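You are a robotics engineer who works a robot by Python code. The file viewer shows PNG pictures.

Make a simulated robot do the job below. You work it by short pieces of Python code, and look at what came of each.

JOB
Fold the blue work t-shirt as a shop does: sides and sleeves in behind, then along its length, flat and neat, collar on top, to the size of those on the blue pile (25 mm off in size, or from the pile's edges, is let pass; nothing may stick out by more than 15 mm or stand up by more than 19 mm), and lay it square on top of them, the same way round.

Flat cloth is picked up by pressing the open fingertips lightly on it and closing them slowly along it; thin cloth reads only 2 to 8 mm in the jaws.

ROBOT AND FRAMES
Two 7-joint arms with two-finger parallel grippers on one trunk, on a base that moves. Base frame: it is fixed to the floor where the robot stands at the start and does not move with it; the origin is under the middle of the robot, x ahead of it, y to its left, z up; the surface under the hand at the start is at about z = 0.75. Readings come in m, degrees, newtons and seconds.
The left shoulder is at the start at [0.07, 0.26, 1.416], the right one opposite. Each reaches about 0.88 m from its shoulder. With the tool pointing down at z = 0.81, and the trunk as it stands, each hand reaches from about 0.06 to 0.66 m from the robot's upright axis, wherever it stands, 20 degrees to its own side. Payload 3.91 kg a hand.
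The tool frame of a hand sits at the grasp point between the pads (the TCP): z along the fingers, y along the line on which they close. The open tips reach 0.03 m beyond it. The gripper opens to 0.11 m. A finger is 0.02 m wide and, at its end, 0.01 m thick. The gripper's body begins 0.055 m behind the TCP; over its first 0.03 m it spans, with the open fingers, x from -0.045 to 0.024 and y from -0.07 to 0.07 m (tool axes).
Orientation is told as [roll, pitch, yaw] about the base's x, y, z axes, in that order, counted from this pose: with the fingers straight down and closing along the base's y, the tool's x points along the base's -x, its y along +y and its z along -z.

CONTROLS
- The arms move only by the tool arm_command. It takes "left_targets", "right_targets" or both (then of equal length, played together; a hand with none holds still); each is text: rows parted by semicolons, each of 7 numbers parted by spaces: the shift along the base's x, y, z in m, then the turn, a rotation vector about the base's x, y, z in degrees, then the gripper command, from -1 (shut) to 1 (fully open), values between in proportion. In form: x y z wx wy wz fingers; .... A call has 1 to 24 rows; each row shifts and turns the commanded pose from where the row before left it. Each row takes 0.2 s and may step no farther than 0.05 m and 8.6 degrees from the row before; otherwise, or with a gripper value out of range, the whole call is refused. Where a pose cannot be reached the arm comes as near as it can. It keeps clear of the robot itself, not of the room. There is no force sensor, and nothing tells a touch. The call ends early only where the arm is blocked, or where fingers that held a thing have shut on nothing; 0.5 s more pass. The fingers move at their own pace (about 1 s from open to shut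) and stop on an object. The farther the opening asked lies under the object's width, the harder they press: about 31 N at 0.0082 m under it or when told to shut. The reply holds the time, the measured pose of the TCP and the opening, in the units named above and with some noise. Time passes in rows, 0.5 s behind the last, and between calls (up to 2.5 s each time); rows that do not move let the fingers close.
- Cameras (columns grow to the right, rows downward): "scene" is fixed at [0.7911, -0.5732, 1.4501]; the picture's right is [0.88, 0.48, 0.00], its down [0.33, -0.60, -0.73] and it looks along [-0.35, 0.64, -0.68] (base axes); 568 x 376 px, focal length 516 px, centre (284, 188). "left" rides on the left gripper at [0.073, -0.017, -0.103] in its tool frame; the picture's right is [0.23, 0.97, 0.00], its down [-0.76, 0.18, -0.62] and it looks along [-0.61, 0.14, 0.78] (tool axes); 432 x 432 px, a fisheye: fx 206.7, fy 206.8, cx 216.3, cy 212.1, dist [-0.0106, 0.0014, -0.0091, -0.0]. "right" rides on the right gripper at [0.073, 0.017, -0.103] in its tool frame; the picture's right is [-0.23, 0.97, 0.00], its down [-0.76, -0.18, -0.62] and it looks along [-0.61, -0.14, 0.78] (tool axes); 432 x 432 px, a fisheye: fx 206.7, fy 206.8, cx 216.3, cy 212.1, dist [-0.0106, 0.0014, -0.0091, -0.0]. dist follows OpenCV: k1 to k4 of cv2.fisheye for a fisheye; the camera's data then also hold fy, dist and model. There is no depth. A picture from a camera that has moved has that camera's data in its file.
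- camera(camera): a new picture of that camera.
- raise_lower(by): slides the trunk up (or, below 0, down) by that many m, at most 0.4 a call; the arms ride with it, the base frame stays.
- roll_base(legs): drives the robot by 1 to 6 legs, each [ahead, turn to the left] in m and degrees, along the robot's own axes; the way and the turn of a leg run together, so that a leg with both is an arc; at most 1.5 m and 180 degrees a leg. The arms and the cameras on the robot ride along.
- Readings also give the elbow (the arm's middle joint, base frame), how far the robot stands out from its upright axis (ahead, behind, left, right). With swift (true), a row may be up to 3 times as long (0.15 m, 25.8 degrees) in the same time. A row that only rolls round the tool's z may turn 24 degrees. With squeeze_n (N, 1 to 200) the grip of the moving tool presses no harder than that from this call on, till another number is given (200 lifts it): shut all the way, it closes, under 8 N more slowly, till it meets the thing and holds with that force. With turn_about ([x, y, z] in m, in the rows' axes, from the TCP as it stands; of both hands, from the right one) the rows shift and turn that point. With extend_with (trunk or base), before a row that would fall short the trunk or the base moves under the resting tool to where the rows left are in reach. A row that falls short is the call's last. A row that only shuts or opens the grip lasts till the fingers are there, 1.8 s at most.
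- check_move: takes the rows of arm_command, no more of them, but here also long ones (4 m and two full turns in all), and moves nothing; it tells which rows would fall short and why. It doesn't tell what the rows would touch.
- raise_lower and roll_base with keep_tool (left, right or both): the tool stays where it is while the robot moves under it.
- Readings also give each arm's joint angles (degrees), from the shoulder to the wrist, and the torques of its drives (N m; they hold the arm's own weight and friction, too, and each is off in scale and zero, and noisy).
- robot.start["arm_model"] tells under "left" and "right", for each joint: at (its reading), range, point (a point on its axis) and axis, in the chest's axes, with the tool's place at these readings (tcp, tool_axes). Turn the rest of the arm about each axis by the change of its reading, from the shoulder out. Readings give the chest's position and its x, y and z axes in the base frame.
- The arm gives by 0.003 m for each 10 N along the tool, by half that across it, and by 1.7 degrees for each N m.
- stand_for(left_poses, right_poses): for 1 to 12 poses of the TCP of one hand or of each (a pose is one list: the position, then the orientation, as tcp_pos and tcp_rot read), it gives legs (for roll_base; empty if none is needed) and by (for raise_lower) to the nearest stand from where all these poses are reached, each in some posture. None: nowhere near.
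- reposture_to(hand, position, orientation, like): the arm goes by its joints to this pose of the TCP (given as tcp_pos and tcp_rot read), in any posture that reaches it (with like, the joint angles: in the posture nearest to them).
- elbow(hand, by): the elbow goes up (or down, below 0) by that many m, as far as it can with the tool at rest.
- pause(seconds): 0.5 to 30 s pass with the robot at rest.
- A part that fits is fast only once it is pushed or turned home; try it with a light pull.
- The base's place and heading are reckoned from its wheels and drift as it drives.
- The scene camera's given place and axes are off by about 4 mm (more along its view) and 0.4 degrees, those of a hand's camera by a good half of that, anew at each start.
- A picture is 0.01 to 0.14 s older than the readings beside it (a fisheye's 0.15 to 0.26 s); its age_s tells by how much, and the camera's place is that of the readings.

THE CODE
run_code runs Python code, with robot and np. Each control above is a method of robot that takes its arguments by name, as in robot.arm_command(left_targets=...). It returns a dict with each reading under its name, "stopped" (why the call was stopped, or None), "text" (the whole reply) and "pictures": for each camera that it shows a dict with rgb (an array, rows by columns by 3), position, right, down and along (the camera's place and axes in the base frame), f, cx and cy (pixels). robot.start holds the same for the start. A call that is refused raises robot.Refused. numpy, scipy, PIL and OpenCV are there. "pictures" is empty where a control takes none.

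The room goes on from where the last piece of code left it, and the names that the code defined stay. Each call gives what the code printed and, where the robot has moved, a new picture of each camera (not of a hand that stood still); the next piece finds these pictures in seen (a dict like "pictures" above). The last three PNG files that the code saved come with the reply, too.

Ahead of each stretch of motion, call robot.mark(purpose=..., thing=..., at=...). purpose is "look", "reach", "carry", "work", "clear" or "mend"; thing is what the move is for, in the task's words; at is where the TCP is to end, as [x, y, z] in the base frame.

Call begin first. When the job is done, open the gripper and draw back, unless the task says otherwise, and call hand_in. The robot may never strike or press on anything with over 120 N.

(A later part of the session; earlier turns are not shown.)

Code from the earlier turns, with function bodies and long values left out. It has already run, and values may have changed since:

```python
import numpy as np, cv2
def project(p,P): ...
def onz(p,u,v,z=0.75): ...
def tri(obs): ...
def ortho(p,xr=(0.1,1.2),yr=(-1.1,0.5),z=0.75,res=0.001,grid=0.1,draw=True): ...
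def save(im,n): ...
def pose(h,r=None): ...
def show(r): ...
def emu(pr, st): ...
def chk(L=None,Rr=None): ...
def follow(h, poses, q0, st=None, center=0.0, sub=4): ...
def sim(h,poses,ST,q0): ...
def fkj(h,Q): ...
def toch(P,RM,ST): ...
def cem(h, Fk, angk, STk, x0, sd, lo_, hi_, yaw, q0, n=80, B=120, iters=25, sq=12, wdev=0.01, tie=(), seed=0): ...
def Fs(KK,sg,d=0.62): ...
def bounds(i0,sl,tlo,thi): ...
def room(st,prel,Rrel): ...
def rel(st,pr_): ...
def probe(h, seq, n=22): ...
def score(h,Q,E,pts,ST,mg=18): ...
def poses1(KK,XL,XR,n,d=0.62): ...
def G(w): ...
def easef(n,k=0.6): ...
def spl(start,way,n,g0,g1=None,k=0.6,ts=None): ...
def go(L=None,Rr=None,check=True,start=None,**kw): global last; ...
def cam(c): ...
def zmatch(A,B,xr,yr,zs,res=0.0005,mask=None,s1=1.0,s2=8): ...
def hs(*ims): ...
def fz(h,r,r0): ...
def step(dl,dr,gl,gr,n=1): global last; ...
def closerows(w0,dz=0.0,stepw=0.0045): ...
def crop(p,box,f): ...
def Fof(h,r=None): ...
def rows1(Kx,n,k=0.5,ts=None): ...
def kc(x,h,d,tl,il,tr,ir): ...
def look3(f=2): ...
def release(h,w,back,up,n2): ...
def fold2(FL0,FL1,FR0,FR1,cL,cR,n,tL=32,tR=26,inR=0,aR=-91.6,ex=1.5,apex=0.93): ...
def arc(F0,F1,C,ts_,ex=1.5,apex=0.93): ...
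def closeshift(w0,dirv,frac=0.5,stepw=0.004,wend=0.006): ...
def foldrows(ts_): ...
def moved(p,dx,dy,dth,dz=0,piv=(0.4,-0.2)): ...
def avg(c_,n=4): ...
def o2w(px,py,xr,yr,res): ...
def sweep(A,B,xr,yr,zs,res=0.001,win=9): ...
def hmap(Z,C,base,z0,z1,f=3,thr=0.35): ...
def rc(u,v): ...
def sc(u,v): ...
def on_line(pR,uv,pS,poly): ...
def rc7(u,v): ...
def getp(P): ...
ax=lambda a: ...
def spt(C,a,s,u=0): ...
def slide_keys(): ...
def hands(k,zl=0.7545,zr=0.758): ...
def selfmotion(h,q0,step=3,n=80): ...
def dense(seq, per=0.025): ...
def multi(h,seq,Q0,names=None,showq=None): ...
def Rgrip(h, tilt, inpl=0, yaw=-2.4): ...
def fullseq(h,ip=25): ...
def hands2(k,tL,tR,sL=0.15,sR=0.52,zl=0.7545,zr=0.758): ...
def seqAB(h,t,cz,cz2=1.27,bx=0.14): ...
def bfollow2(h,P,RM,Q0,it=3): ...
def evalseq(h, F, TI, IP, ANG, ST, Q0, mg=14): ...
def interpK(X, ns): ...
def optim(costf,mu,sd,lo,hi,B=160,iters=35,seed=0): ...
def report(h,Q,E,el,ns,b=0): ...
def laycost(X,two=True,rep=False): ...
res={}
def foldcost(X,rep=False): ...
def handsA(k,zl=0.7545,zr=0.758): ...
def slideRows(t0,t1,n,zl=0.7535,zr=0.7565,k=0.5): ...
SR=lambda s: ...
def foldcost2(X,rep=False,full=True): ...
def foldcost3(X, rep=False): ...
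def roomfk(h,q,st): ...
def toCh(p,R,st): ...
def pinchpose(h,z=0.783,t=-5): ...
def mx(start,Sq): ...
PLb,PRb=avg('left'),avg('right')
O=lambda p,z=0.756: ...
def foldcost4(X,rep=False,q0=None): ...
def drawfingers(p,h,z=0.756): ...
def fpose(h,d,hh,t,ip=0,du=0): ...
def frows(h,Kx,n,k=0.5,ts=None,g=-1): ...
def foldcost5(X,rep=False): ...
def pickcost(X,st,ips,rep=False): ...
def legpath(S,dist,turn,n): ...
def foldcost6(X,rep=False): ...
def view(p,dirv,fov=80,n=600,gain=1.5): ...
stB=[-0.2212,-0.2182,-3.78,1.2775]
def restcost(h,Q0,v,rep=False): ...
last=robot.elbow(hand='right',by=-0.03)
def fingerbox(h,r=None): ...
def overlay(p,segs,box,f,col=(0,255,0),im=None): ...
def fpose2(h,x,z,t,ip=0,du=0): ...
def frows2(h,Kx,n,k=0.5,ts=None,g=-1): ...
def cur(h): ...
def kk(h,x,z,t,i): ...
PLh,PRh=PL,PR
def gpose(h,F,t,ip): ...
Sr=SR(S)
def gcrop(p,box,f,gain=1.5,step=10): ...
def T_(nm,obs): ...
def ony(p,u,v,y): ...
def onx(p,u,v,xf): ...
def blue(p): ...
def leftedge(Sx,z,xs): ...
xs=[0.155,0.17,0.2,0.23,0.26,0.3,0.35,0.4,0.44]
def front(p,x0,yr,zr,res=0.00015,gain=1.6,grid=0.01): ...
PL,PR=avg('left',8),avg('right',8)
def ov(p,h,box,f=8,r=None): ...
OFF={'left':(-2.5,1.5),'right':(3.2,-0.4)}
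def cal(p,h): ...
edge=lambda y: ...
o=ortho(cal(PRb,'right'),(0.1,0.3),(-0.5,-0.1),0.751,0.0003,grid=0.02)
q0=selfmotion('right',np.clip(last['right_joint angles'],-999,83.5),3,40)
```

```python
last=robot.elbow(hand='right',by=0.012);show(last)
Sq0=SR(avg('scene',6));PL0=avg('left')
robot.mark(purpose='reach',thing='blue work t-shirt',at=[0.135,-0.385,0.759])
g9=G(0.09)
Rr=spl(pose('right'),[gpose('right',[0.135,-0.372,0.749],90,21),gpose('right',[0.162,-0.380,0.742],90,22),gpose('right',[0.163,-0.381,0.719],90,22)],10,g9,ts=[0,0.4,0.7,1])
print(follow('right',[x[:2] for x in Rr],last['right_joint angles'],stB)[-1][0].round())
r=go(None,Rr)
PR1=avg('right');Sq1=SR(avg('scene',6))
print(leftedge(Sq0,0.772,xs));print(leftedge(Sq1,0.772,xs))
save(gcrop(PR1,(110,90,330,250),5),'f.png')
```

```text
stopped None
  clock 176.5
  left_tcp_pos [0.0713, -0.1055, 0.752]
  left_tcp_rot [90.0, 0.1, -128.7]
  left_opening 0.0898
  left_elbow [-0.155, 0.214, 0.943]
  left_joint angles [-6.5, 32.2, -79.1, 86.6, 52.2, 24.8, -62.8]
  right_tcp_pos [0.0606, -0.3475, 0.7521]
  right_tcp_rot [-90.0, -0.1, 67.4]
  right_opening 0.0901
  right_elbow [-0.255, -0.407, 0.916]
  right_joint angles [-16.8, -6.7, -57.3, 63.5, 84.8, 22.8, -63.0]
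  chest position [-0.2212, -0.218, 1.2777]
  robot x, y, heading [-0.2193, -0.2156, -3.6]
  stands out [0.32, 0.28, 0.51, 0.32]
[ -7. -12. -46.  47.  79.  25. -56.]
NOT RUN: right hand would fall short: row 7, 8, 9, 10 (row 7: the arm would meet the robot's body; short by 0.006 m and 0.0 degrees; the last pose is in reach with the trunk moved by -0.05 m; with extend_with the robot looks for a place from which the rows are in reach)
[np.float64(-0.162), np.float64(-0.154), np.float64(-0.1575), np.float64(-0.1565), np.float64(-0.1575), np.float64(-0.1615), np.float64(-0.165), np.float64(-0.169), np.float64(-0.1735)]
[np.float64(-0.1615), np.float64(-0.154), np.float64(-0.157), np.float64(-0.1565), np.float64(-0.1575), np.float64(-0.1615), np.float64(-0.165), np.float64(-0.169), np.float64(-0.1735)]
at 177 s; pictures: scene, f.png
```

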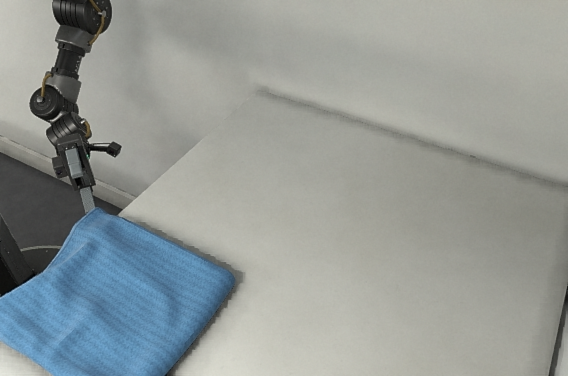

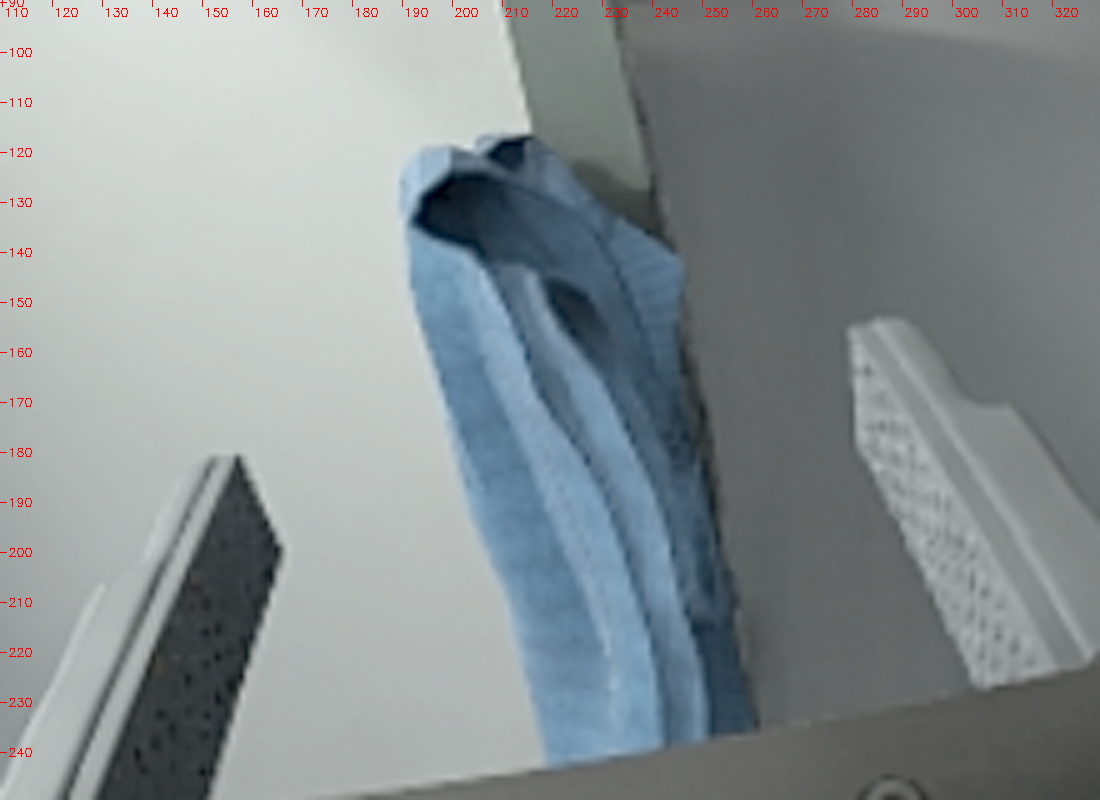

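```python
_evalseq_old=evalseq
def bodypen(pts):
    # depth by which arm points enter the (inflated) chest box
    pen=0
    for a,b,tt in ((1,3,(0.15,0.25,0.35,0.5,0.65,0.8,1.0)),(3,4,(0.33,0.66,1.0)),(5,6,(0.0,1.5))):
        for t in tt:
            P=pts[...,a,:]+(pts[...,b,:]-pts[...,a,:])*t
            d=np.minimum(np.minimum(0.236-np.abs(P[...,1]),(0.155 if a==1 else 0.18)-P[...,0]),P[...,2]+(0.26 if a==1 else 0.30));pen=np.maximum(pen,d)
    return pen
def evalseq(h,F,TI,IP,ANG,ST,Q0,mg=12):
    c,Q,E,el=_evalseq_old(h,F,TI,IP,ANG,ST,Q0,mg)
    pts=fkj(h,Q.reshape(-1,7))[2].reshape(*Q.shape[:2],7,3);p=(1000*bodypen(pts))**2
    return c+p.mean(0)+0.3*p.max(0),Q,E,el
for q in ([-16.8,-6.7,-57.3,63.5,84.8,22.8,-63],[25.2,-7.4,-35.6,94.9,12,-82,-79],[27.2,-10.3,-32.7,89.4,10,-80,-80],[41,-11.1,-10.8,45.3,1.6,-92,-76],[29,-8,-18,70,3,-94,-74]): print(bodypen(fkj('right',np.array([q],float))[2]))
sd_=np.r_[0.02,6,0.04,6,0.04,[12,12,8,10,5],[10]*7,[12,12,8,3,5],[10]*7]
for ipR in (10,20,30):
    lo_=np.r_[0.03,-75,1.1,-70,1.1,[-50,-50,-60,-10,-15],[-200]*7,[-50,-50,-60,ipR,-15],[-200]*7];hi_=np.r_[0.15,-10,1.43,-10,1.43,[70,70,-10,50,15],[200]*7,[70,70,-10,ipR,15],[200]*7]
    mu=res['lay24'][1].copy();mu[20]=ipR
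    r1=optim(laycost,mu,sd_,lo_,hi_,iters=35);print('ipR',ipR,round(r1[0]));laycost(r1[1][None],True,True);res['layb%d'%ipR]=r1
```

```text
[0.02159532]
[0.]
[0.00552716]
[0.]
[0.]
ipR 10 105
left tilts [-49. -48. -40.] inplane [44.  1.] cost [3.5]
   l 0 [ 55   9 -94 115 -14 -44 125] m 28 e 0 el [ 0.6  -0.46  1.21]
   l 1 [ 47  23 -99  94  -1 -12 107] m 28 e 0 el [ 0.65 -0.36  1.18]
   l 2 [ 60  -4 -99  84 -21  -4 115] m 19 e 0 el [ 0.59 -0.31  1.14]
   l 3 [  54  -10 -108   37  -15   29   98] m 12 e 0 el [ 0.54 -0.33  1.11]
right tilts [ 24.  21. -26.] inplane [10. 15.] cost [21.3]
   r 0 [  19   -6   18  123    4 -107 -160] m 7 e 0 el [ 0.08 -0.62  1.08]
   r 1 [  20   -6    1   88    4  -81 -145] m 7 e 0 el [ 0.09 -0.62  1.09]
   r 2 [  12    1   34  121    9 -106 -155] m 9 e 0 el [ 0.17 -0.63  0.97]
   r 3 [  48   10  -18   28   -1  -93 -115] m 8 e 2 el [ 0.32 -0.76  1.1 ]
stands [  0.15   -0.305 -55.991   1.43 ] [  0.15   -0.305 -28.501   1.334]
ipR 20 63
left tilts [-48. -43. -40.] inplane [36.  0.] cost [2.6]
   l 0 [  69   -4 -101  103  -22  -25  139] m 18 e 0 el [ 0.59 -0.45  1.29]
   l 1 [  60    6 -110   83  -11   -3  117] m 18 e 0 el [ 0.62 -0.38  1.23]
   l 2 [  71   -6 -106   85  -22    0  126] m 17 e 0 el [ 0.61 -0.35  1.19]
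   l 3 [  60  -11 -117   39  -15   32  108] m 12 e 0 el [ 0.56 -0.36  1.13]
right tilts [ 22.  22. -29.] inplane [20. 11.] cost [14.]
   r 0 [   6   10   14  133   26 -106 -160] m 9 e 0 el [ 0.02 -0.64  1.06]
   r 1 [  10   -4    8  101   22  -75 -158] m 9 e 0 el [ 0.1  -0.59  1.06]
   r 2 [   4   14   11  124   31  -99 -150] m 13 e 0 el [ 0.08 -0.67  0.96]
   r 3 [  48    7  -32   28    8  -93 -119] m 8 e 2 el [ 0.32 -0.74  1.09]
stands [  0.15   -0.305 -44.131   1.43 ] [  0.15   -0.305 -30.586   1.322]
ipR 30 47
left tilts [-48. -44. -38.] inplane [32. -0.] cost [2.5]
   l 0 [  74   -6 -105  101  -22  -17  145] m 16 e 0 el [ 0.59 -0.46  1.32]
   l 1 [  64    4 -115   80  -11    3  123] m 16 e 0 el [ 0.62 -0.4   1.25]
   l 2 [  75   -7 -110   83  -21    7  131] m 15 e 0 el [ 0.61 -0.37  1.22]
   l 3 [  63  -11 -123   40  -14   34  113] m 11 e 0 el [ 0.57 -0.37  1.14]
right tilts [ 20.  21. -32.] inplane [30.  2.] cost [12.4]
   r 0 [   5   13   12  134   22 -105 -154] m 10 e 0 el [ 0.   -0.65  1.07]
   r 1 [   7   12  -11  102   20  -74 -132] m 10 e 0 el [ 0.02 -0.65  1.06]
   r 2 [   2   23   -1  124   25  -95 -131] m 19 e 0 el [ 0.03 -0.71  0.97]
   r 3 [  48    6  -44   30    3  -93 -110] m 9 e 2 el [ 0.31 -0.74  1.08]
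stands [  0.15   -0.305 -43.846   1.429] [  0.15   -0.305 -31.77    1.32 ]
at 177 s; pictures: none, as the robot has not moved
```

```python
def ck(h,poses,st=None):
    st=[st]*len(poses) if st is not None and np.ndim(st)==1 else st
    P=[emu(p,s) for p,s in zip(poses,st)] if st is not None else poses
    t=(chk(P,None) if h=='left' else chk(None,P))['text'];return t[:330]
up=stB[:3]+[1.43]
for ip in (14,18,22):
    seq=[gpose('right',[0.135,-0.375,0.749],90,ip),gpose('right',[0.163,-0.383,0.745],90,ip),gpose('right',[0.163,-0.383,0.737],90,ip),gpose('right',[0.163,-0.397,0.737],90,ip),gpose('right',[0.163,-0.397,0.759],90,ip),gpose('right',[0.22,-0.40,0.87],88,ip),gpose('right',[0.3,-0.41,0.98],80,ip)]
    print(ip,ck('right',seq))
seq=[gpose('left',[0.173,-0.198,0.74],90,36),gpose('left',[0.173,-0.198,0.759],90,36),gpose('left',[0.23,-0.2,0.87],85,36),gpose('left',[0.31,-0.21,0.98],70,36)]
print(ck('left',seq))
```

```text
14 every row is in reach
18 every row is in reach
22 right hand would fall short: row 3 (row 3: the arm would meet the robot's body; short by 0.008 m and 0.0 degrees; another posture of the arm reaches the last pose; with extend_with the robot looks for a place from which the rows are in reach)
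every row is in reach
at 177 s; pictures: scene
```

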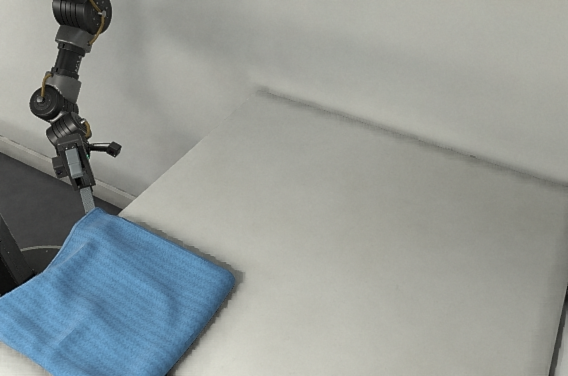

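```python
a=spl(pose('right'),[gpose('right',[0.135,-0.375,0.749],90,18),gpose('right',[0.162,-0.383,0.748],90,17)],7,g9,G(0.08))
b=spl(a[-1][:2],[gpose('right',[0.163,-0.383,0.737],90,17)],5,G(0.08),G(0.054))
r=go(None,a+b)
PR1=avg('right');Sq1=SR(avg('scene',6))
print(leftedge(Sq0,0.772,xs));print(leftedge(Sq1,0.772,xs))
save(gcrop(PR1,(110,90,330,250),5),'f.png')
```

```text
stopped None
  clock 179.1
  left_tcp_pos [0.0713, -0.1056, 0.752]
  left_tcp_rot [90.1, 0.1, -128.7]
  left_opening 0.0898
  left_elbow [-0.155, 0.214, 0.943]
  left_joint angles [-6.5, 32.2, -79.1, 86.6, 52.2, 24.7, -62.9]
  right_tcp_pos [0.1349, -0.3728, 0.7372]
  right_tcp_rot [-90.4, 0.0, 70.3]
  right_opening 0.0541
  right_elbow [-0.227, -0.415, 0.908]
  right_joint angles [-13.0, -6.3, -44.1, 64.5, 67.6, 26.2, -68.3]
  chest position [-0.2213, -0.2181, 1.2775]
  robot x, y, heading [-0.2193, -0.2156, -3.6]
  stands out [0.4, 0.28, 0.51, 0.32]
   right off by mm [0.2 0.1 0.2] deg 0.4
[np.float64(-0.162), np.float64(-0.154), np.float64(-0.1575), np.float64(-0.1565), np.float64(-0.1575), np.float64(-0.1615), np.float64(-0.165), np.float64(-0.169), np.float64(-0.1735)]
[np.float64(-0.161), np.float64(-0.154), np.float64(-0.157), np.float64(-0.1565), np.float64(-0.1575), np.float64(-0.1615), np.float64(-0.165), np.float64(-0.1695), np.float64(-0.173)]
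at 179 s; pictures: scene, right, f.png
```

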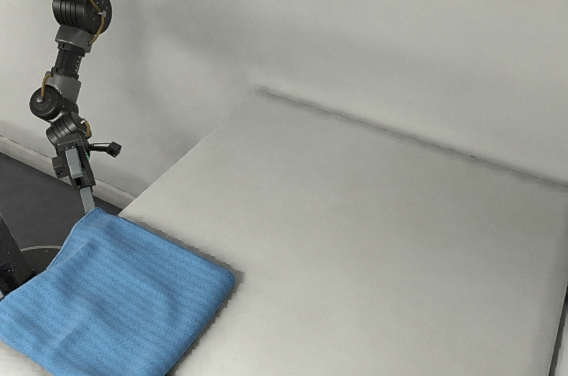

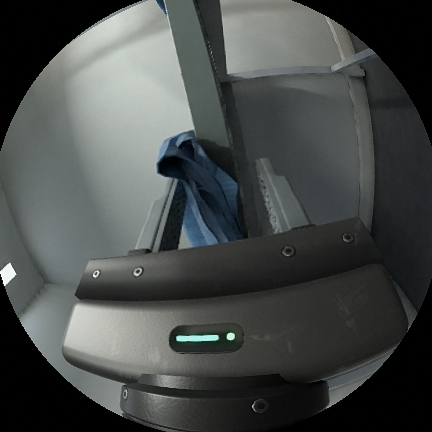

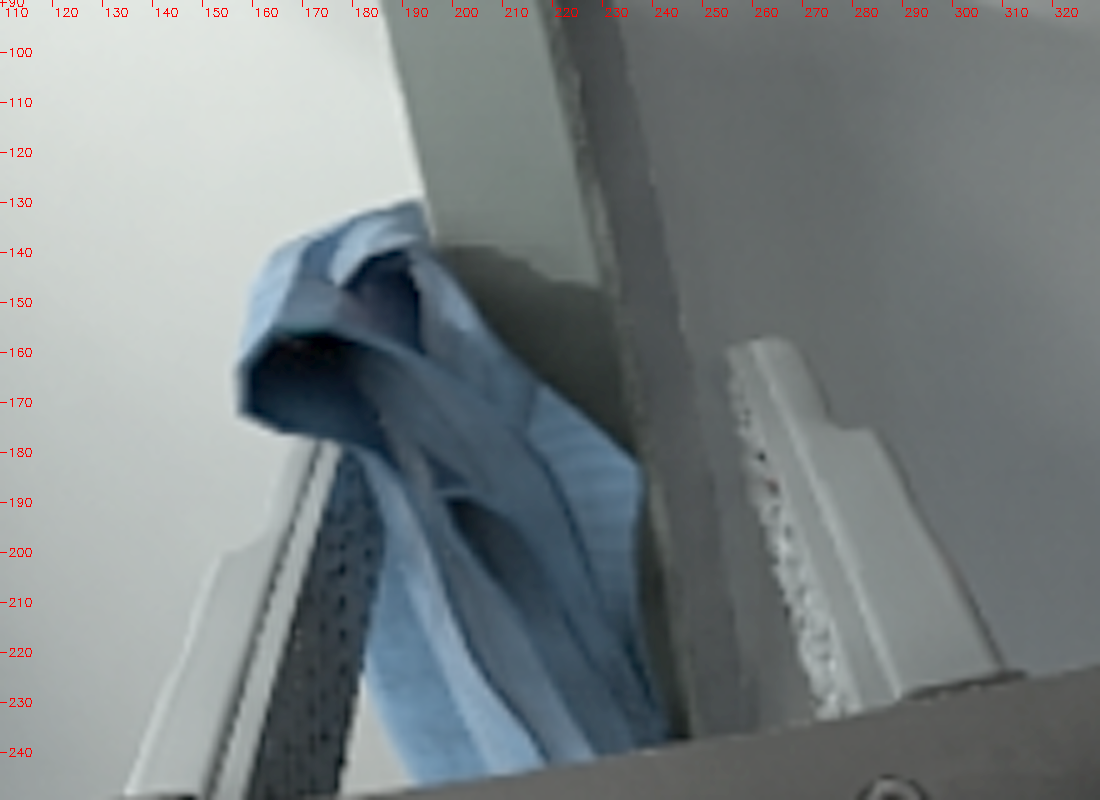

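```python
robot.mark(purpose='work',thing='blue work t-shirt',at=[0.134,-0.387,0.737])
PL1=avg('left')
r=go(None,spl(pose('right'),[gpose('right',[0.1622,-0.397,0.7365],90,17)],6,G(0.054)))
PR2=avg('right');Sq2=SR(avg('scene',6));PL2=avg('left')
print(leftedge(Sq1,0.772,xs));print(leftedge(Sq2,0.772,xs))
save(hs(gcrop(PR1,(130,110,290,250),5),gcrop(PR2,(130,110,290,250),5)),'f.png')
a_,b_=[ortho(s,(0.1,0.5),(-0.46,-0.12),0.772,0.0005,draw=False) for s in (Sq1,Sq2)]
save(np.dstack([a_[...,2]-a_[...,0]//2,b_[...,2]-b_[...,0]//2,b_[...,2]-b_[...,0]//2]),'d.png')
save(hs(gcrop(PL1,(165,90,265,230),5),gcrop(PL2,(165,90,265,230),5)),'h.png')
```

```text
stopped None
  clock 180.8
  left_tcp_pos [0.0713, -0.1057, 0.752]
  left_tcp_rot [90.1, 0.1, -128.7]
  left_opening 0.0898
  left_elbow [-0.155, 0.214, 0.943]
  left_joint angles [-6.5, 32.2, -79.1, 86.6, 52.2, 24.7, -62.8]
  right_tcp_pos [0.1337, -0.387, 0.7364]
  right_tcp_rot [-89.6, 0.1, 70.4]
  right_opening 0.0541
  right_elbow [-0.232, -0.43, 0.907]
  right_joint angles [-13.6, -4.1, -44.3, 67.2, 66.8, 24.3, -68.8]
  chest position [-0.2213, -0.2183, 1.2775]
  robot x, y, heading [-0.2193, -0.2156, -3.6]
  stands out [0.4, 0.28, 0.51, 0.32]
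   right off by mm [-0.2 -0.1 -0.1] deg 0.4
[np.float64(-0.161), np.float64(-0.154), np.float64(-0.157), np.float64(-0.1565), np.float64(-0.1575), np.float64(-0.1615), np.float64(-0.165), np.float64(-0.1695), np.float64(-0.173)]
[np.float64(-0.162), np.float64(-0.1545), np.float64(-0.1575), np.float64(-0.1565), np.float64(-0.1575), np.float64(-0.1615), np.float64(-0.165), np.float64(-0.1695), np.float64(-0.173)]
at 181 s; pictures: scene, right, f.png, d.png, h.png
```

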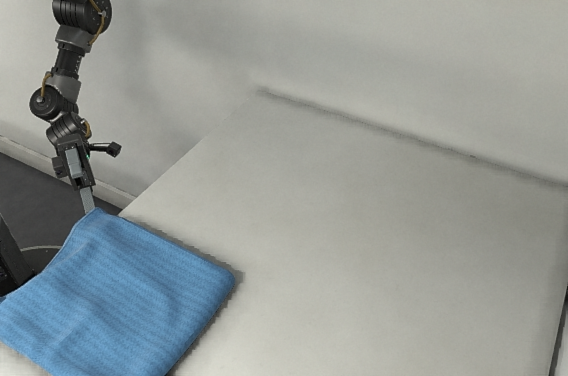

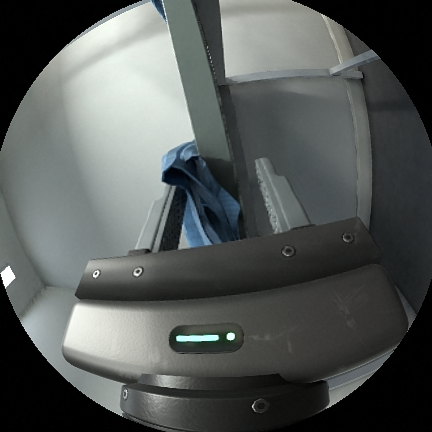

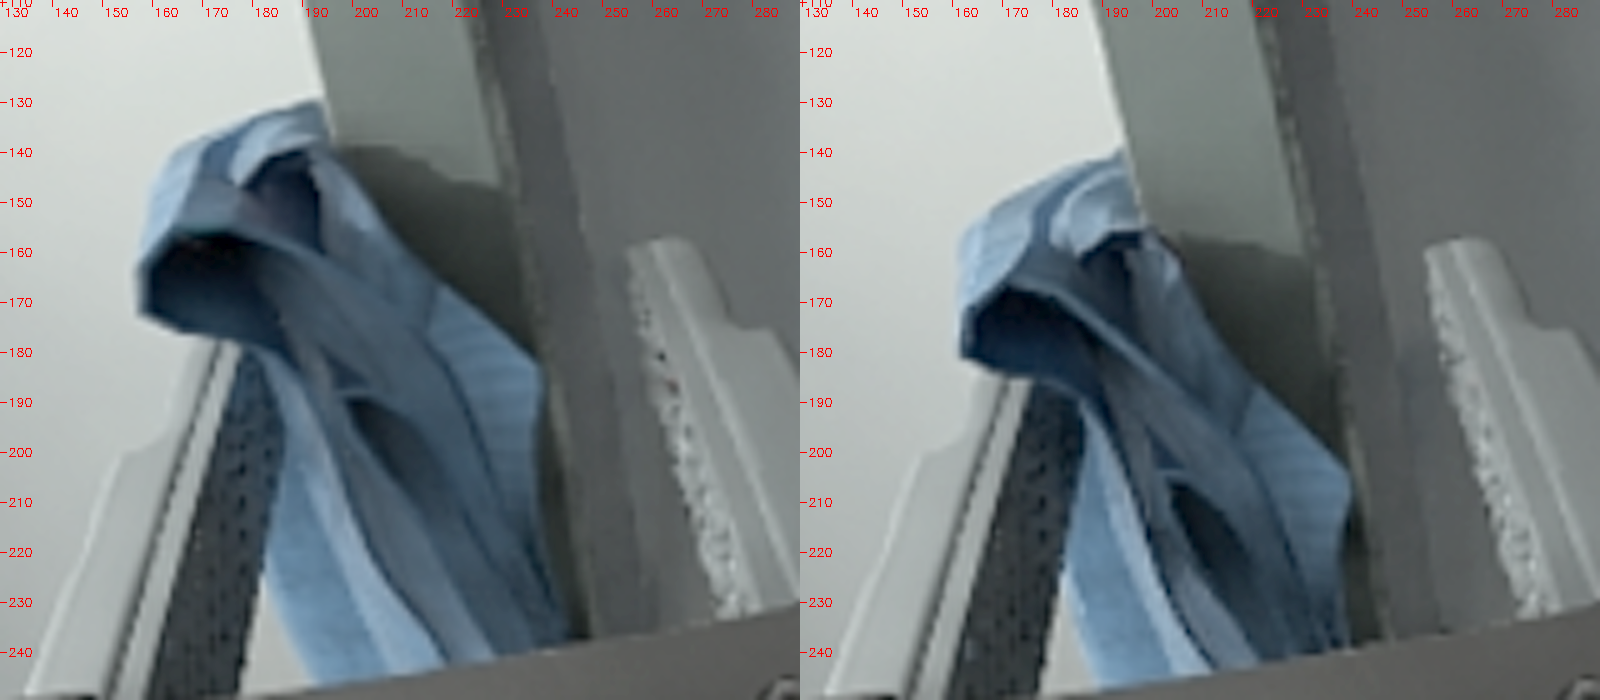

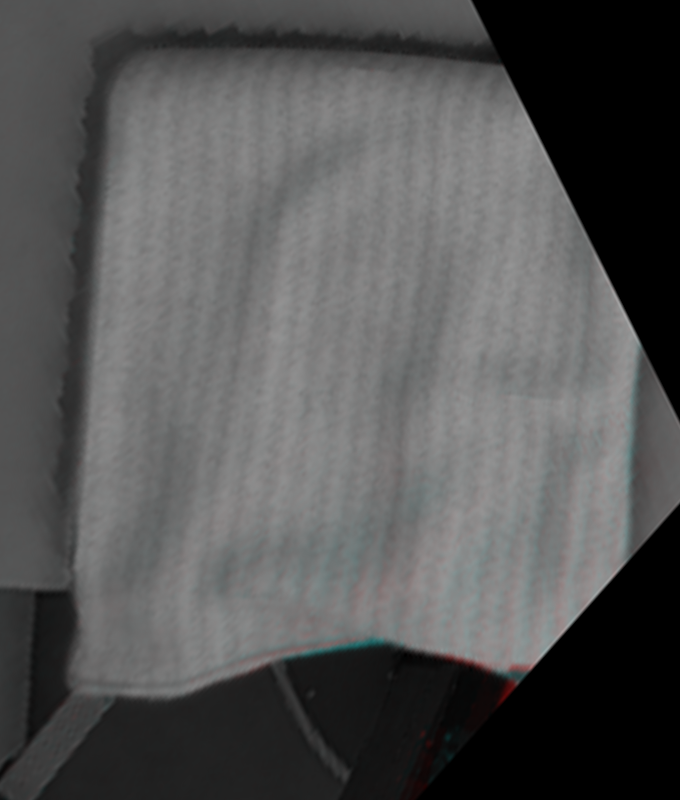

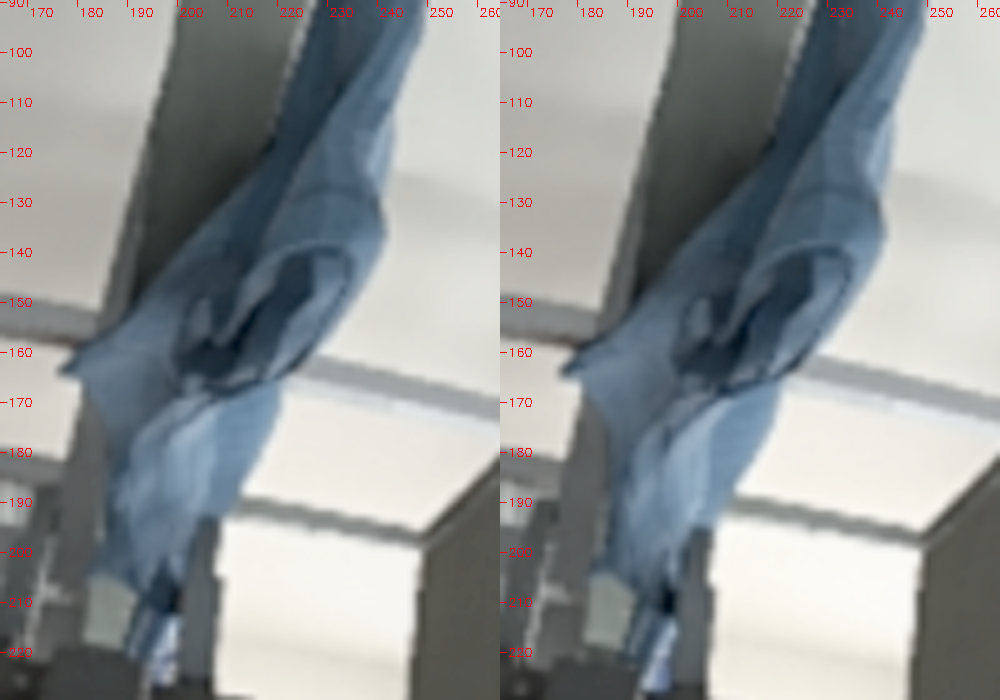

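```python
def side(p,y0,xr,zr,res=0.00012,gain=1.7,grid=0.01):
    xs_=np.arange(xr[0],xr[1],res);zs=np.arange(zr[1],zr[0],-res);X,Z=np.meshgrid(xs_,zs)
    u,v=project(p,np.stack([X,np.full_like(X,y0),Z],-1));im=cv2.remap(p['rgb'],u.astype(np.float32),v.astype(np.float32),cv2.INTER_CUBIC)
    im=(255*(im/255.)**(1/gain)).astype(np.uint8);ov_=im.copy()
    for x in np.arange(np.ceil(xr[0]/grid)*grid,xr[1],grid): c=int((x-xr[0])/res);cv2.line(ov_,(c,0),(c,im.shape[0]),(255,255,0),1)
    for z in np.arange(np.ceil(zr[0]/grid)*grid,zr[1],grid): r_=int((zr[1]-z)/res);cv2.line(ov_,(0,r_),(im.shape[1],r_),(255,255,0),1)
    im=cv2.addWeighted(im,0.8,ov_,0.2,0)
    for x in np.arange(np.ceil(xr[0]/grid)*grid,xr[1],grid): cv2.putText(im,f'{x*1e3:.0f}',(int((x-xr[0])/res)+2,12),0,0.4,(255,0,0),1)
    for z in np.arange(np.ceil(zr[0]/grid)*grid,zr[1],grid): cv2.putText(im,f'{z*1e3:.0f}',(2,int((zr[1]-z)/res)-2),0,0.4,(255,0,0),1)
    return im
PL=cal(avg('left',16),'left')
save(side(PL,-0.162,(0.10,0.27),(0.70,0.80)),'f.png')
print(tri([(Sq2,97,207.2),(PL,232,139.5)]))
```

```text
(array([ 0.15369113, -0.15154697,  0.76670031]), [0.0005735700017201668, 0.000573570001720079])
at 181 s; pictures: f.png
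```

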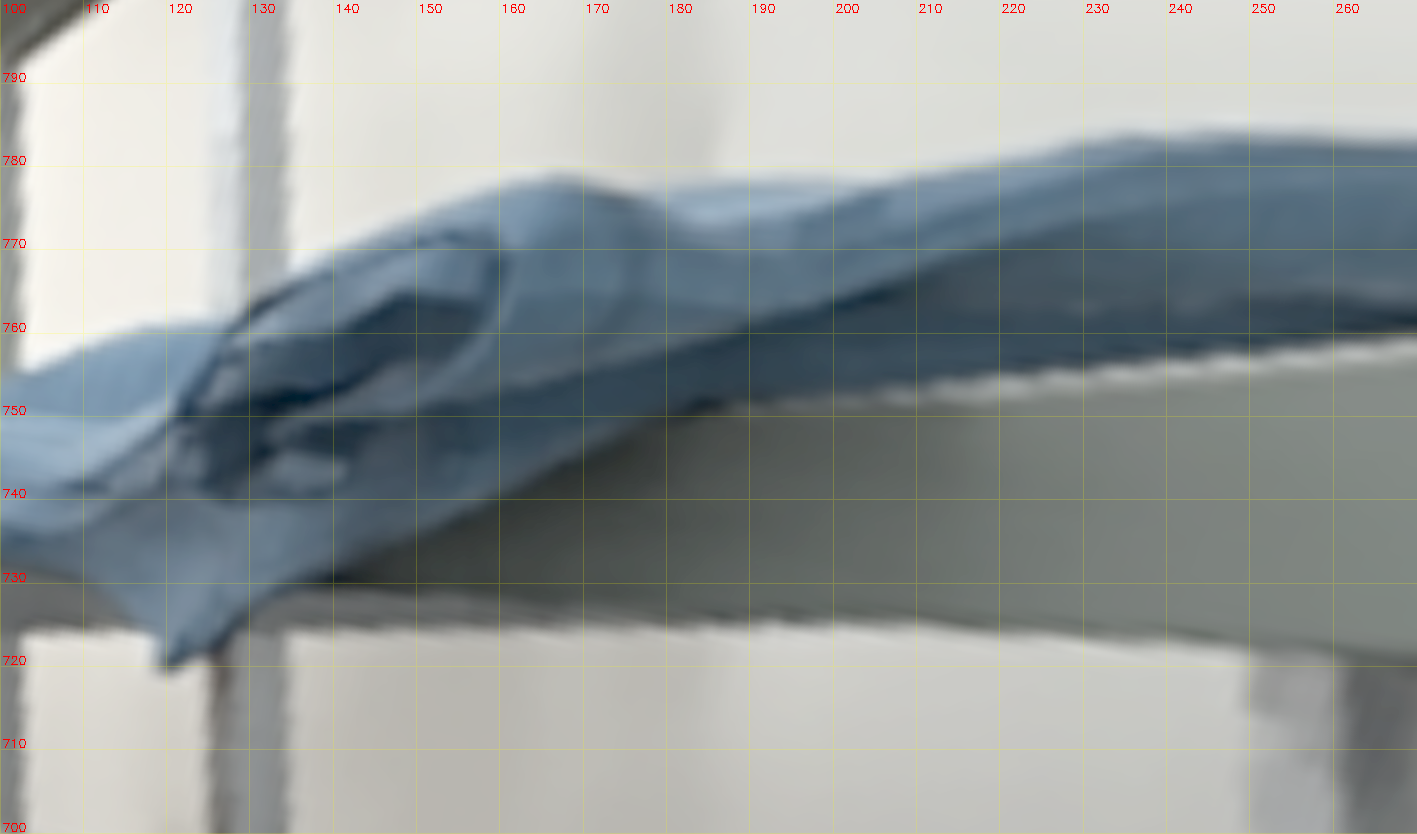

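```python
robot.mark(purpose='reach',thing='blue work t-shirt',at=[0.134,-0.386,0.76])
ws=[0.048,0.041,0.034,0.027,0.020,0.014]
Rr=[(*gpose('right',[0.162,-0.397,0.7655-w/2],90,17+4*min(1,(i+1)/4)),G(w)) for i,w in enumerate(ws)]
Rr+=[(*gpose('right',[0.162,-0.397,0.7605],90,21),-1)]*2
r0=last;r=go(None,Rr)
PR3=avg('right');Sq3=SR(avg('scene',6));PL3b=avg('left')
print(leftedge(Sq3,0.772,xs))
save(hs(gcrop(PR3,(140,110,290,250),5),gcrop(PL3b,(165,90,265,230),5)),'f.png')
```

```text
stopped None
  clock 182.7
  left_tcp_pos [0.0713, -0.1056, 0.752]
  left_tcp_rot [90.1, 0.1, -128.7]
  left_opening 0.0898
  left_elbow [-0.155, 0.214, 0.943]
  left_joint angles [-6.5, 32.2, -79.1, 86.6, 52.2, 24.7, -62.8]
  right_tcp_pos [0.1347, -0.3851, 0.7602]
  right_tcp_rot [-89.9, -0.1, 66.4]
  right_opening 0.0059
  right_elbow [-0.236, -0.422, 0.909]
  right_joint angles [-14.3, -5.2, -44.8, 72.4, 69.5, 22.2, -72.9]
  chest position [-0.2212, -0.218, 1.2775]
  robot x, y, heading [-0.2193, -0.2156, -3.6]
  stands out [0.4, 0.28, 0.51, 0.32]
   right off by mm [ 0.2 -0.1 -0.3] deg 0.1
[np.float64(-0.1625), np.float64(-0.154), np.float64(-0.1575), np.float64(-0.1565), np.float64(-0.1575), np.float64(-0.1615), np.float64(-0.165), np.float64(-0.1695), np.float64(-0.173)]
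at 184 s; pictures: scene, right, f.png
```

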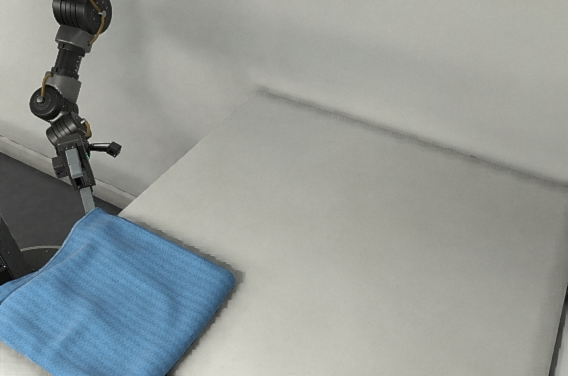

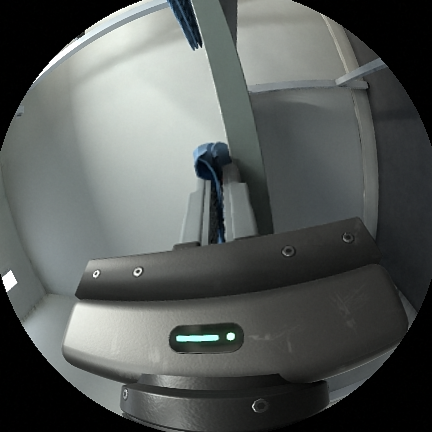

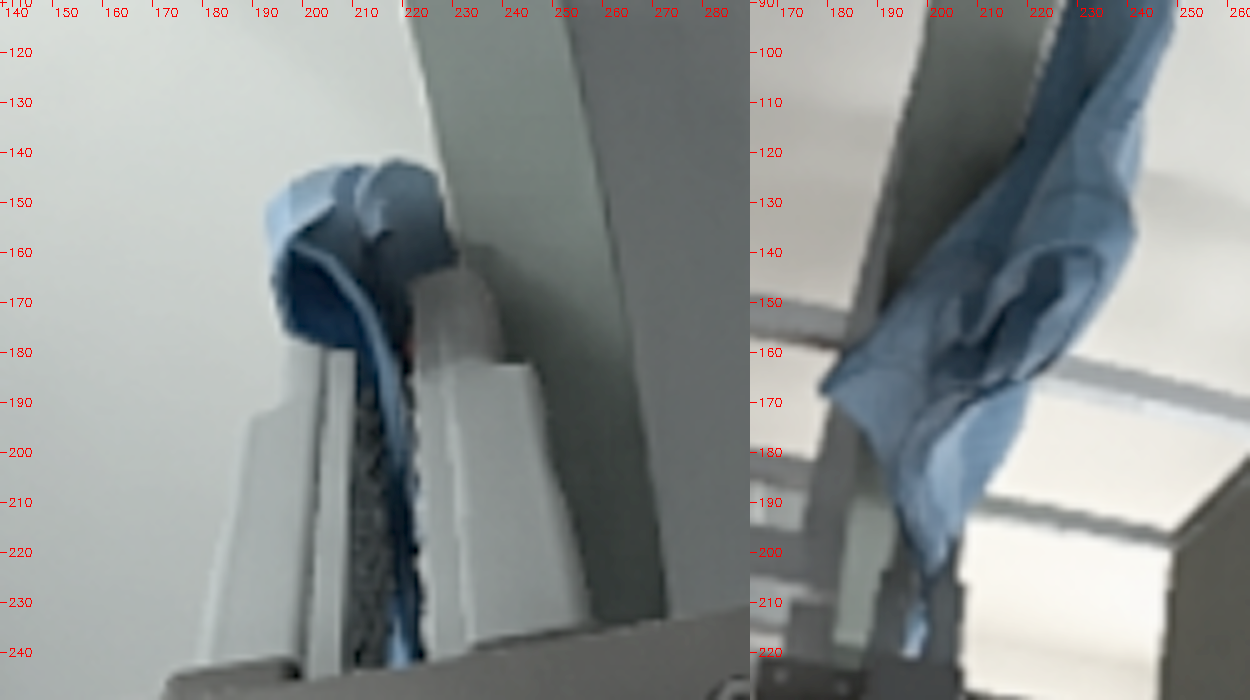

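```python
robot.mark(purpose='work',thing='blue work t-shirt',at=[0.153,-0.144,0.731])
g6=G(0.06)
a=spl(pose('left'),[gpose('left',[0.15,-0.118,0.735],90,36),gpose('left',[0.176,-0.136,0.731],90,36)],7,G(0.09),g6)
b=spl(a[-1][:2],[gpose('left',[0.177,-0.163,0.731],90,36)],7,g6)
r=go(a+b,None)
Sq4=SR(avg('scene',6));PL4b=avg('left')
print(leftedge(Sq3,0.772,xs));print(leftedge(Sq4,0.772,xs))
save(hs(gcrop(Sq3,(50,180,170,280),6),gcrop(Sq4,(50,180,170,280),6)),'s.png');save(gcrop(PL4b,(130,70,300,250),5),'f.png')
```

```text
stopped None
  clock 186.6
  left_tcp_pos [0.1544, -0.1445, 0.7311]
  left_tcp_rot [90.2, 0.1, -128.5]
  left_opening 0.0597
  left_elbow [-0.105, 0.165, 0.921]
  left_joint angles [2.2, 24.6, -77.0, 75.6, 47.5, 22.3, -57.5]
  right_tcp_pos [0.1347, -0.3853, 0.7601]
  right_tcp_rot [-89.9, -0.1, 66.4]
  right_opening 0.0059
  right_elbow [-0.236, -0.422, 0.908]
  right_joint angles [-14.4, -5.2, -44.8, 72.5, 69.5, 22.2, -73.0]
  chest position [-0.2212, -0.2182, 1.277]
  robot x, y, heading [-0.2193, -0.2156, -3.6]
  stands out [0.4, 0.28, 0.47, 0.32]
   left off by mm [ 0.8 -0.2  0.1] deg 0.2
[np.float64(-0.1625), np.float64(-0.154), np.float64(-0.1575), np.float64(-0.1565), np.float64(-0.1575), np.float64(-0.1615), np.float64(-0.165), np.float64(-0.1695), np.float64(-0.173)]
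[np.float64(-0.176), np.float64(-0.17), np.float64(-0.1575), np.float64(-0.158), np.float64(-0.1585), np.float64(-0.162), np.float64(-0.1655), np.float64(-0.1695), np.float64(-0.1735)]
at 187 s; pictures: scene, left, s.png, f.png
```

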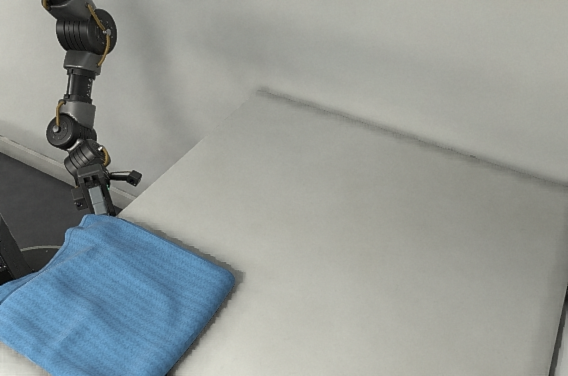

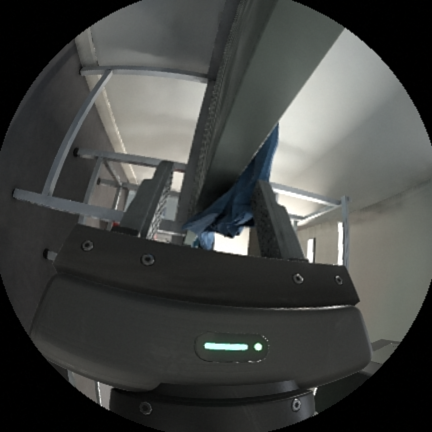

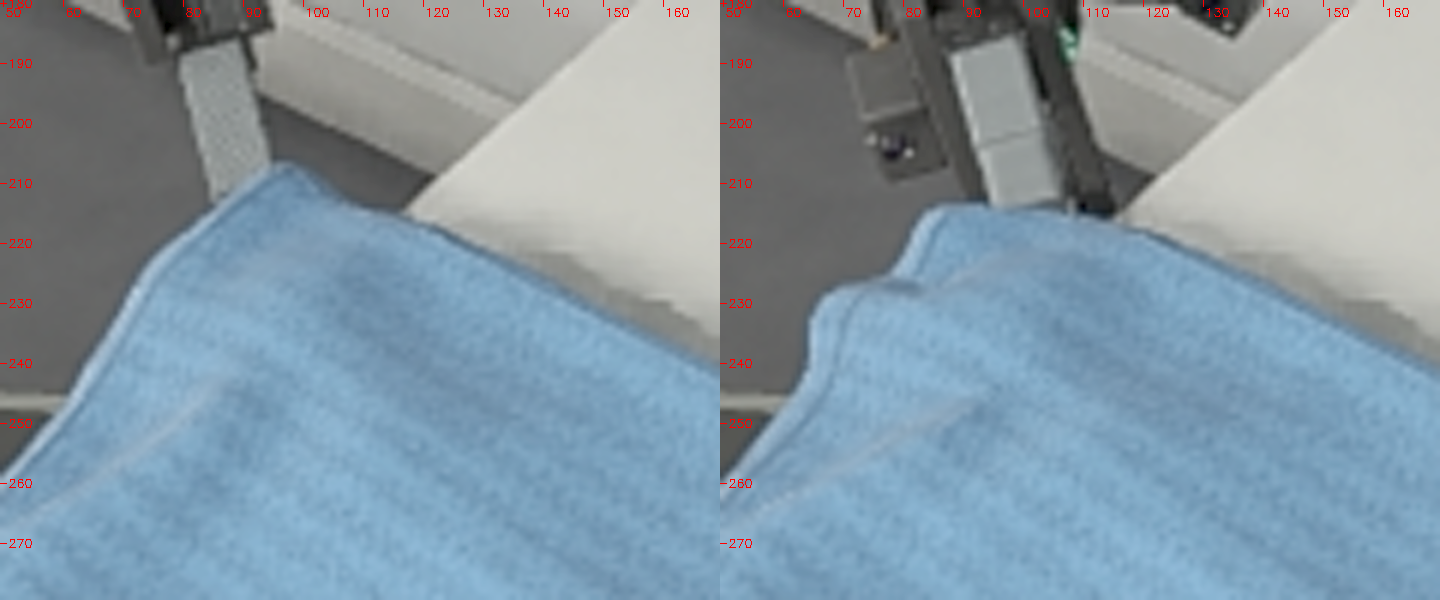

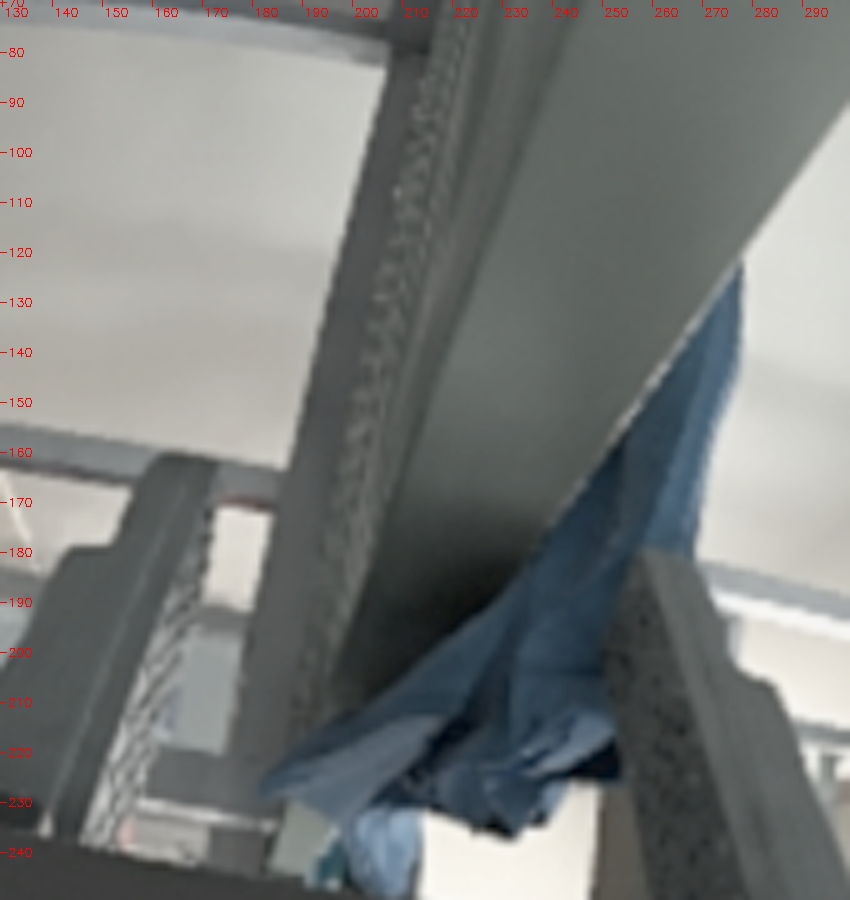

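```python
robot.mark(purpose='reach',thing='blue work t-shirt',at=[0.15,-0.178,0.76])
way=[gpose('left',[0.174,-0.153,0.742],90,36),gpose('left',[0.172,-0.160,0.757],90,36),gpose('left',[0.173,-0.184,0.754],90,36),gpose('left',[0.173,-0.186,0.736],90,36),gpose('left',[0.1725,-0.197,0.7345],90,36)]
L=spl(pose('left'),way,16,g6,k=0.2,ts=[0,0.16,0.32,0.55,0.76,1])
r=go(L,None)
Sq5=SR(avg('scene',6));PL5b=avg('left')
print(leftedge(Sq3,0.772,xs));print(leftedge(Sq5,0.772,xs))
save(hs(gcrop(Sq3,(50,180,170,280),6),gcrop(Sq5,(50,180,170,280),6)),'s.png');save(gcrop(PL5b,(130,70,300,250),5),'f.png')
```

```text
stopped None
  clock 190.4
  left_tcp_pos [0.1485, -0.1786, 0.7348]
  left_tcp_rot [90.0, -0.3, -128.5]
  left_opening 0.0597
  left_elbow [-0.108, 0.144, 0.914]
  left_joint angles [2.0, 21.3, -77.3, 76.0, 46.6, 20.2, -60.6]
  right_tcp_pos [0.1347, -0.3852, 0.7602]
  right_tcp_rot [-90.0, -0.1, 66.4]
  right_opening 0.0059
  right_elbow [-0.236, -0.422, 0.908]
  right_joint angles [-14.4, -5.2, -44.8, 72.5, 69.5, 22.2, -73.0]
  chest position [-0.2212, -0.2181, 1.277]
  robot x, y, heading [-0.2193, -0.2156, -3.6]
  stands out [0.4, 0.28, 0.45, 0.32]
   left off by mm [-0.6 -0.3  0.3] deg 0.3
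[np.float64(-0.1625), np.float64(-0.154), np.float64(-0.1575), np.float64(-0.1565), np.float64(-0.1575), np.float64(-0.1615), np.float64(-0.165), np.float64(-0.1695), np.float64(-0.173)]
[np.float64(-0.216), np.float64(-0.209), np.float64(-0.165), np.float64(-0.159), np.float64(-0.159), np.float64(-0.1625), np.float64(-0.1655), np.float64(-0.1695), np.float64(-0.173)]
at 191 s; pictures: scene, left, s.png, f.png
```

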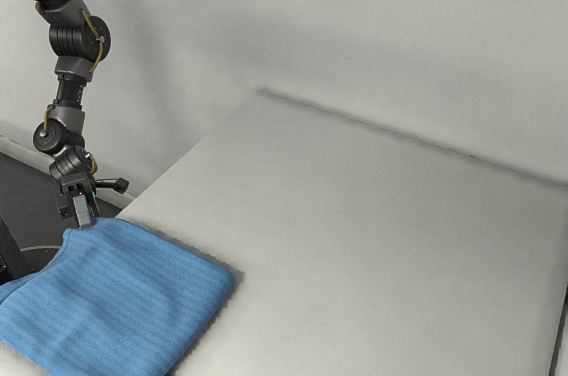

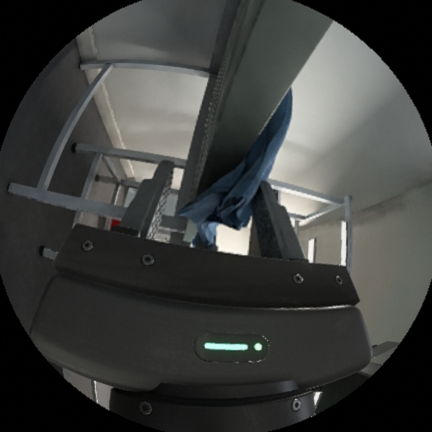

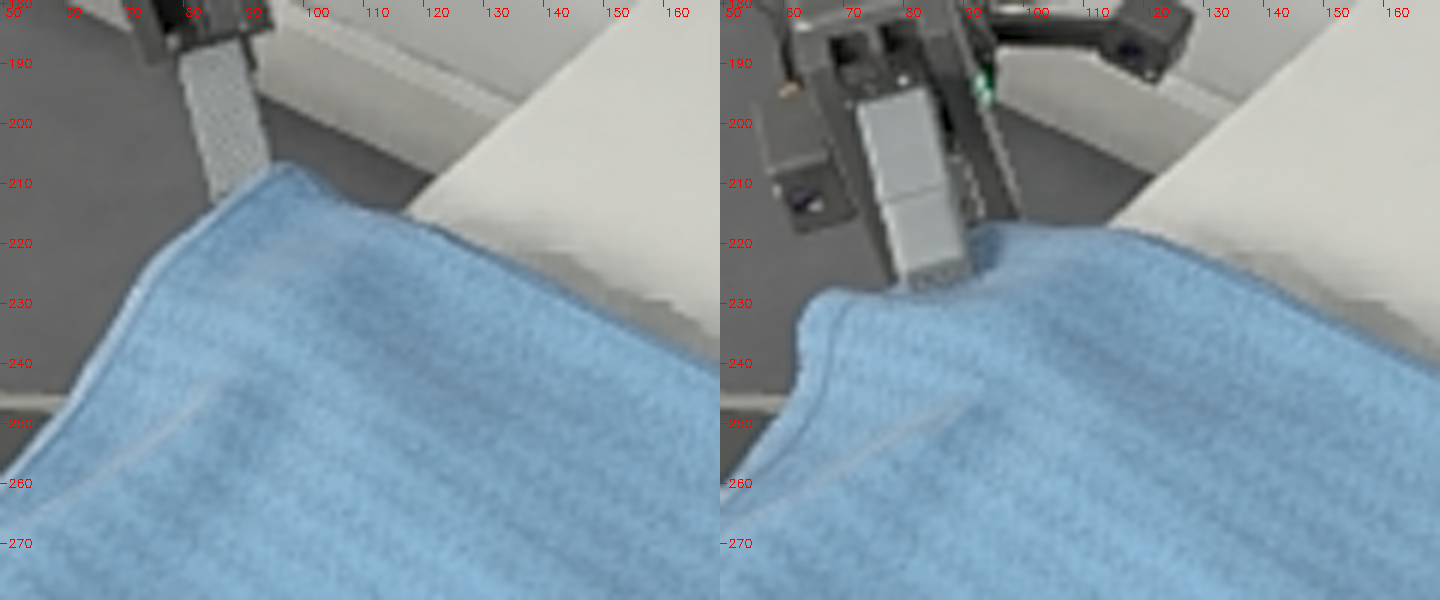

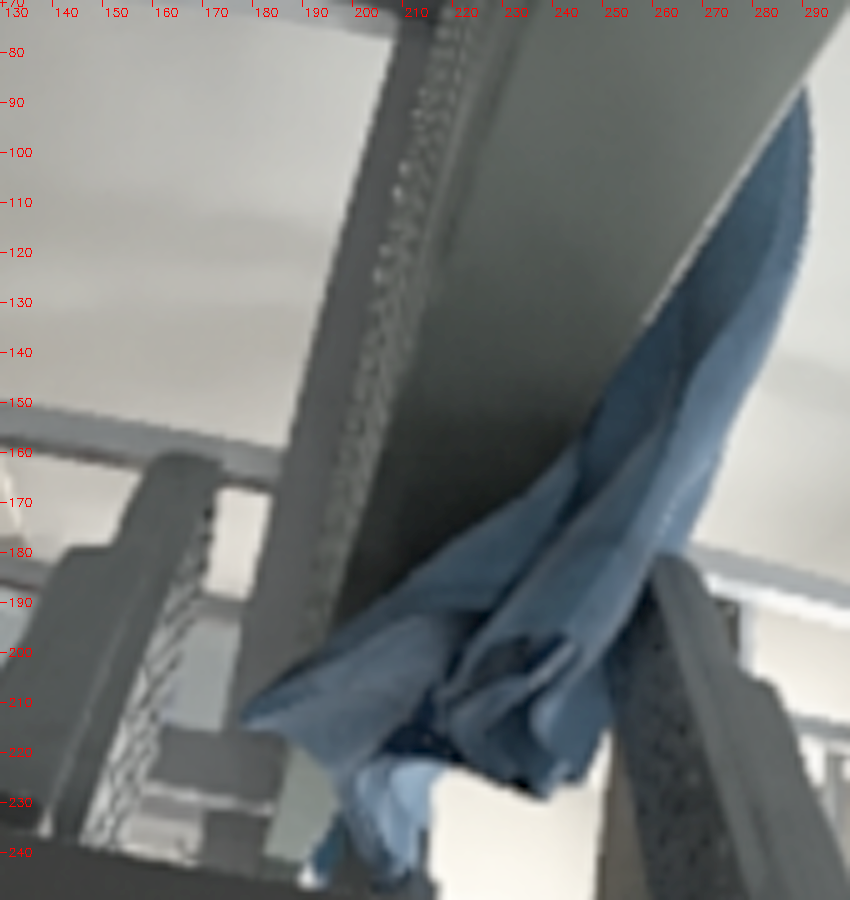

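```python
PL5b=cal(avg('left',12),'left');print(PL5b['position'])
for z in (0.754,0.757,0.760,0.763): print(z,onz(PL5b,243.5,198.5,z).round(3))
for y in (-0.165,-0.17,-0.175,-0.18): print(y,'shoulder?',ony(PL5b,222,193,y).round(3),'hem',ony(PL5b,243.5,198.5,y).round(3))
save(overlay(PL5b,fingerbox('left'),(170,150,290,240),10,im=gcrop(PL5b,(170,150,290,240),10,gain=1.9)),'f.png')
save(ortho(Sq5,(0.11,0.30),(-0.32,-0.12),0.765,0.0002,grid=0.02),'o.png')
```

```text
[ 0.1131 -0.0574  0.7177]
0.754 [ 0.157 -0.181  0.754]
0.757 [ 0.16  -0.191  0.757]
0.76 [ 0.164 -0.201  0.76 ]
0.763 [ 0.168 -0.211  0.763]
-0.165 shoulder? [ 0.152 -0.165  0.737] hem [ 0.151 -0.165  0.749]
-0.17 shoulder? [ 0.154 -0.17   0.738] hem [ 0.153 -0.17   0.751]
-0.175 shoulder? [ 0.156 -0.175  0.738] hem [ 0.155 -0.175  0.752]
-0.18 shoulder? [ 0.157 -0.18   0.739] hem [ 0.157 -0.18   0.754]
at 191 s; pictures: f.png, o.png
```

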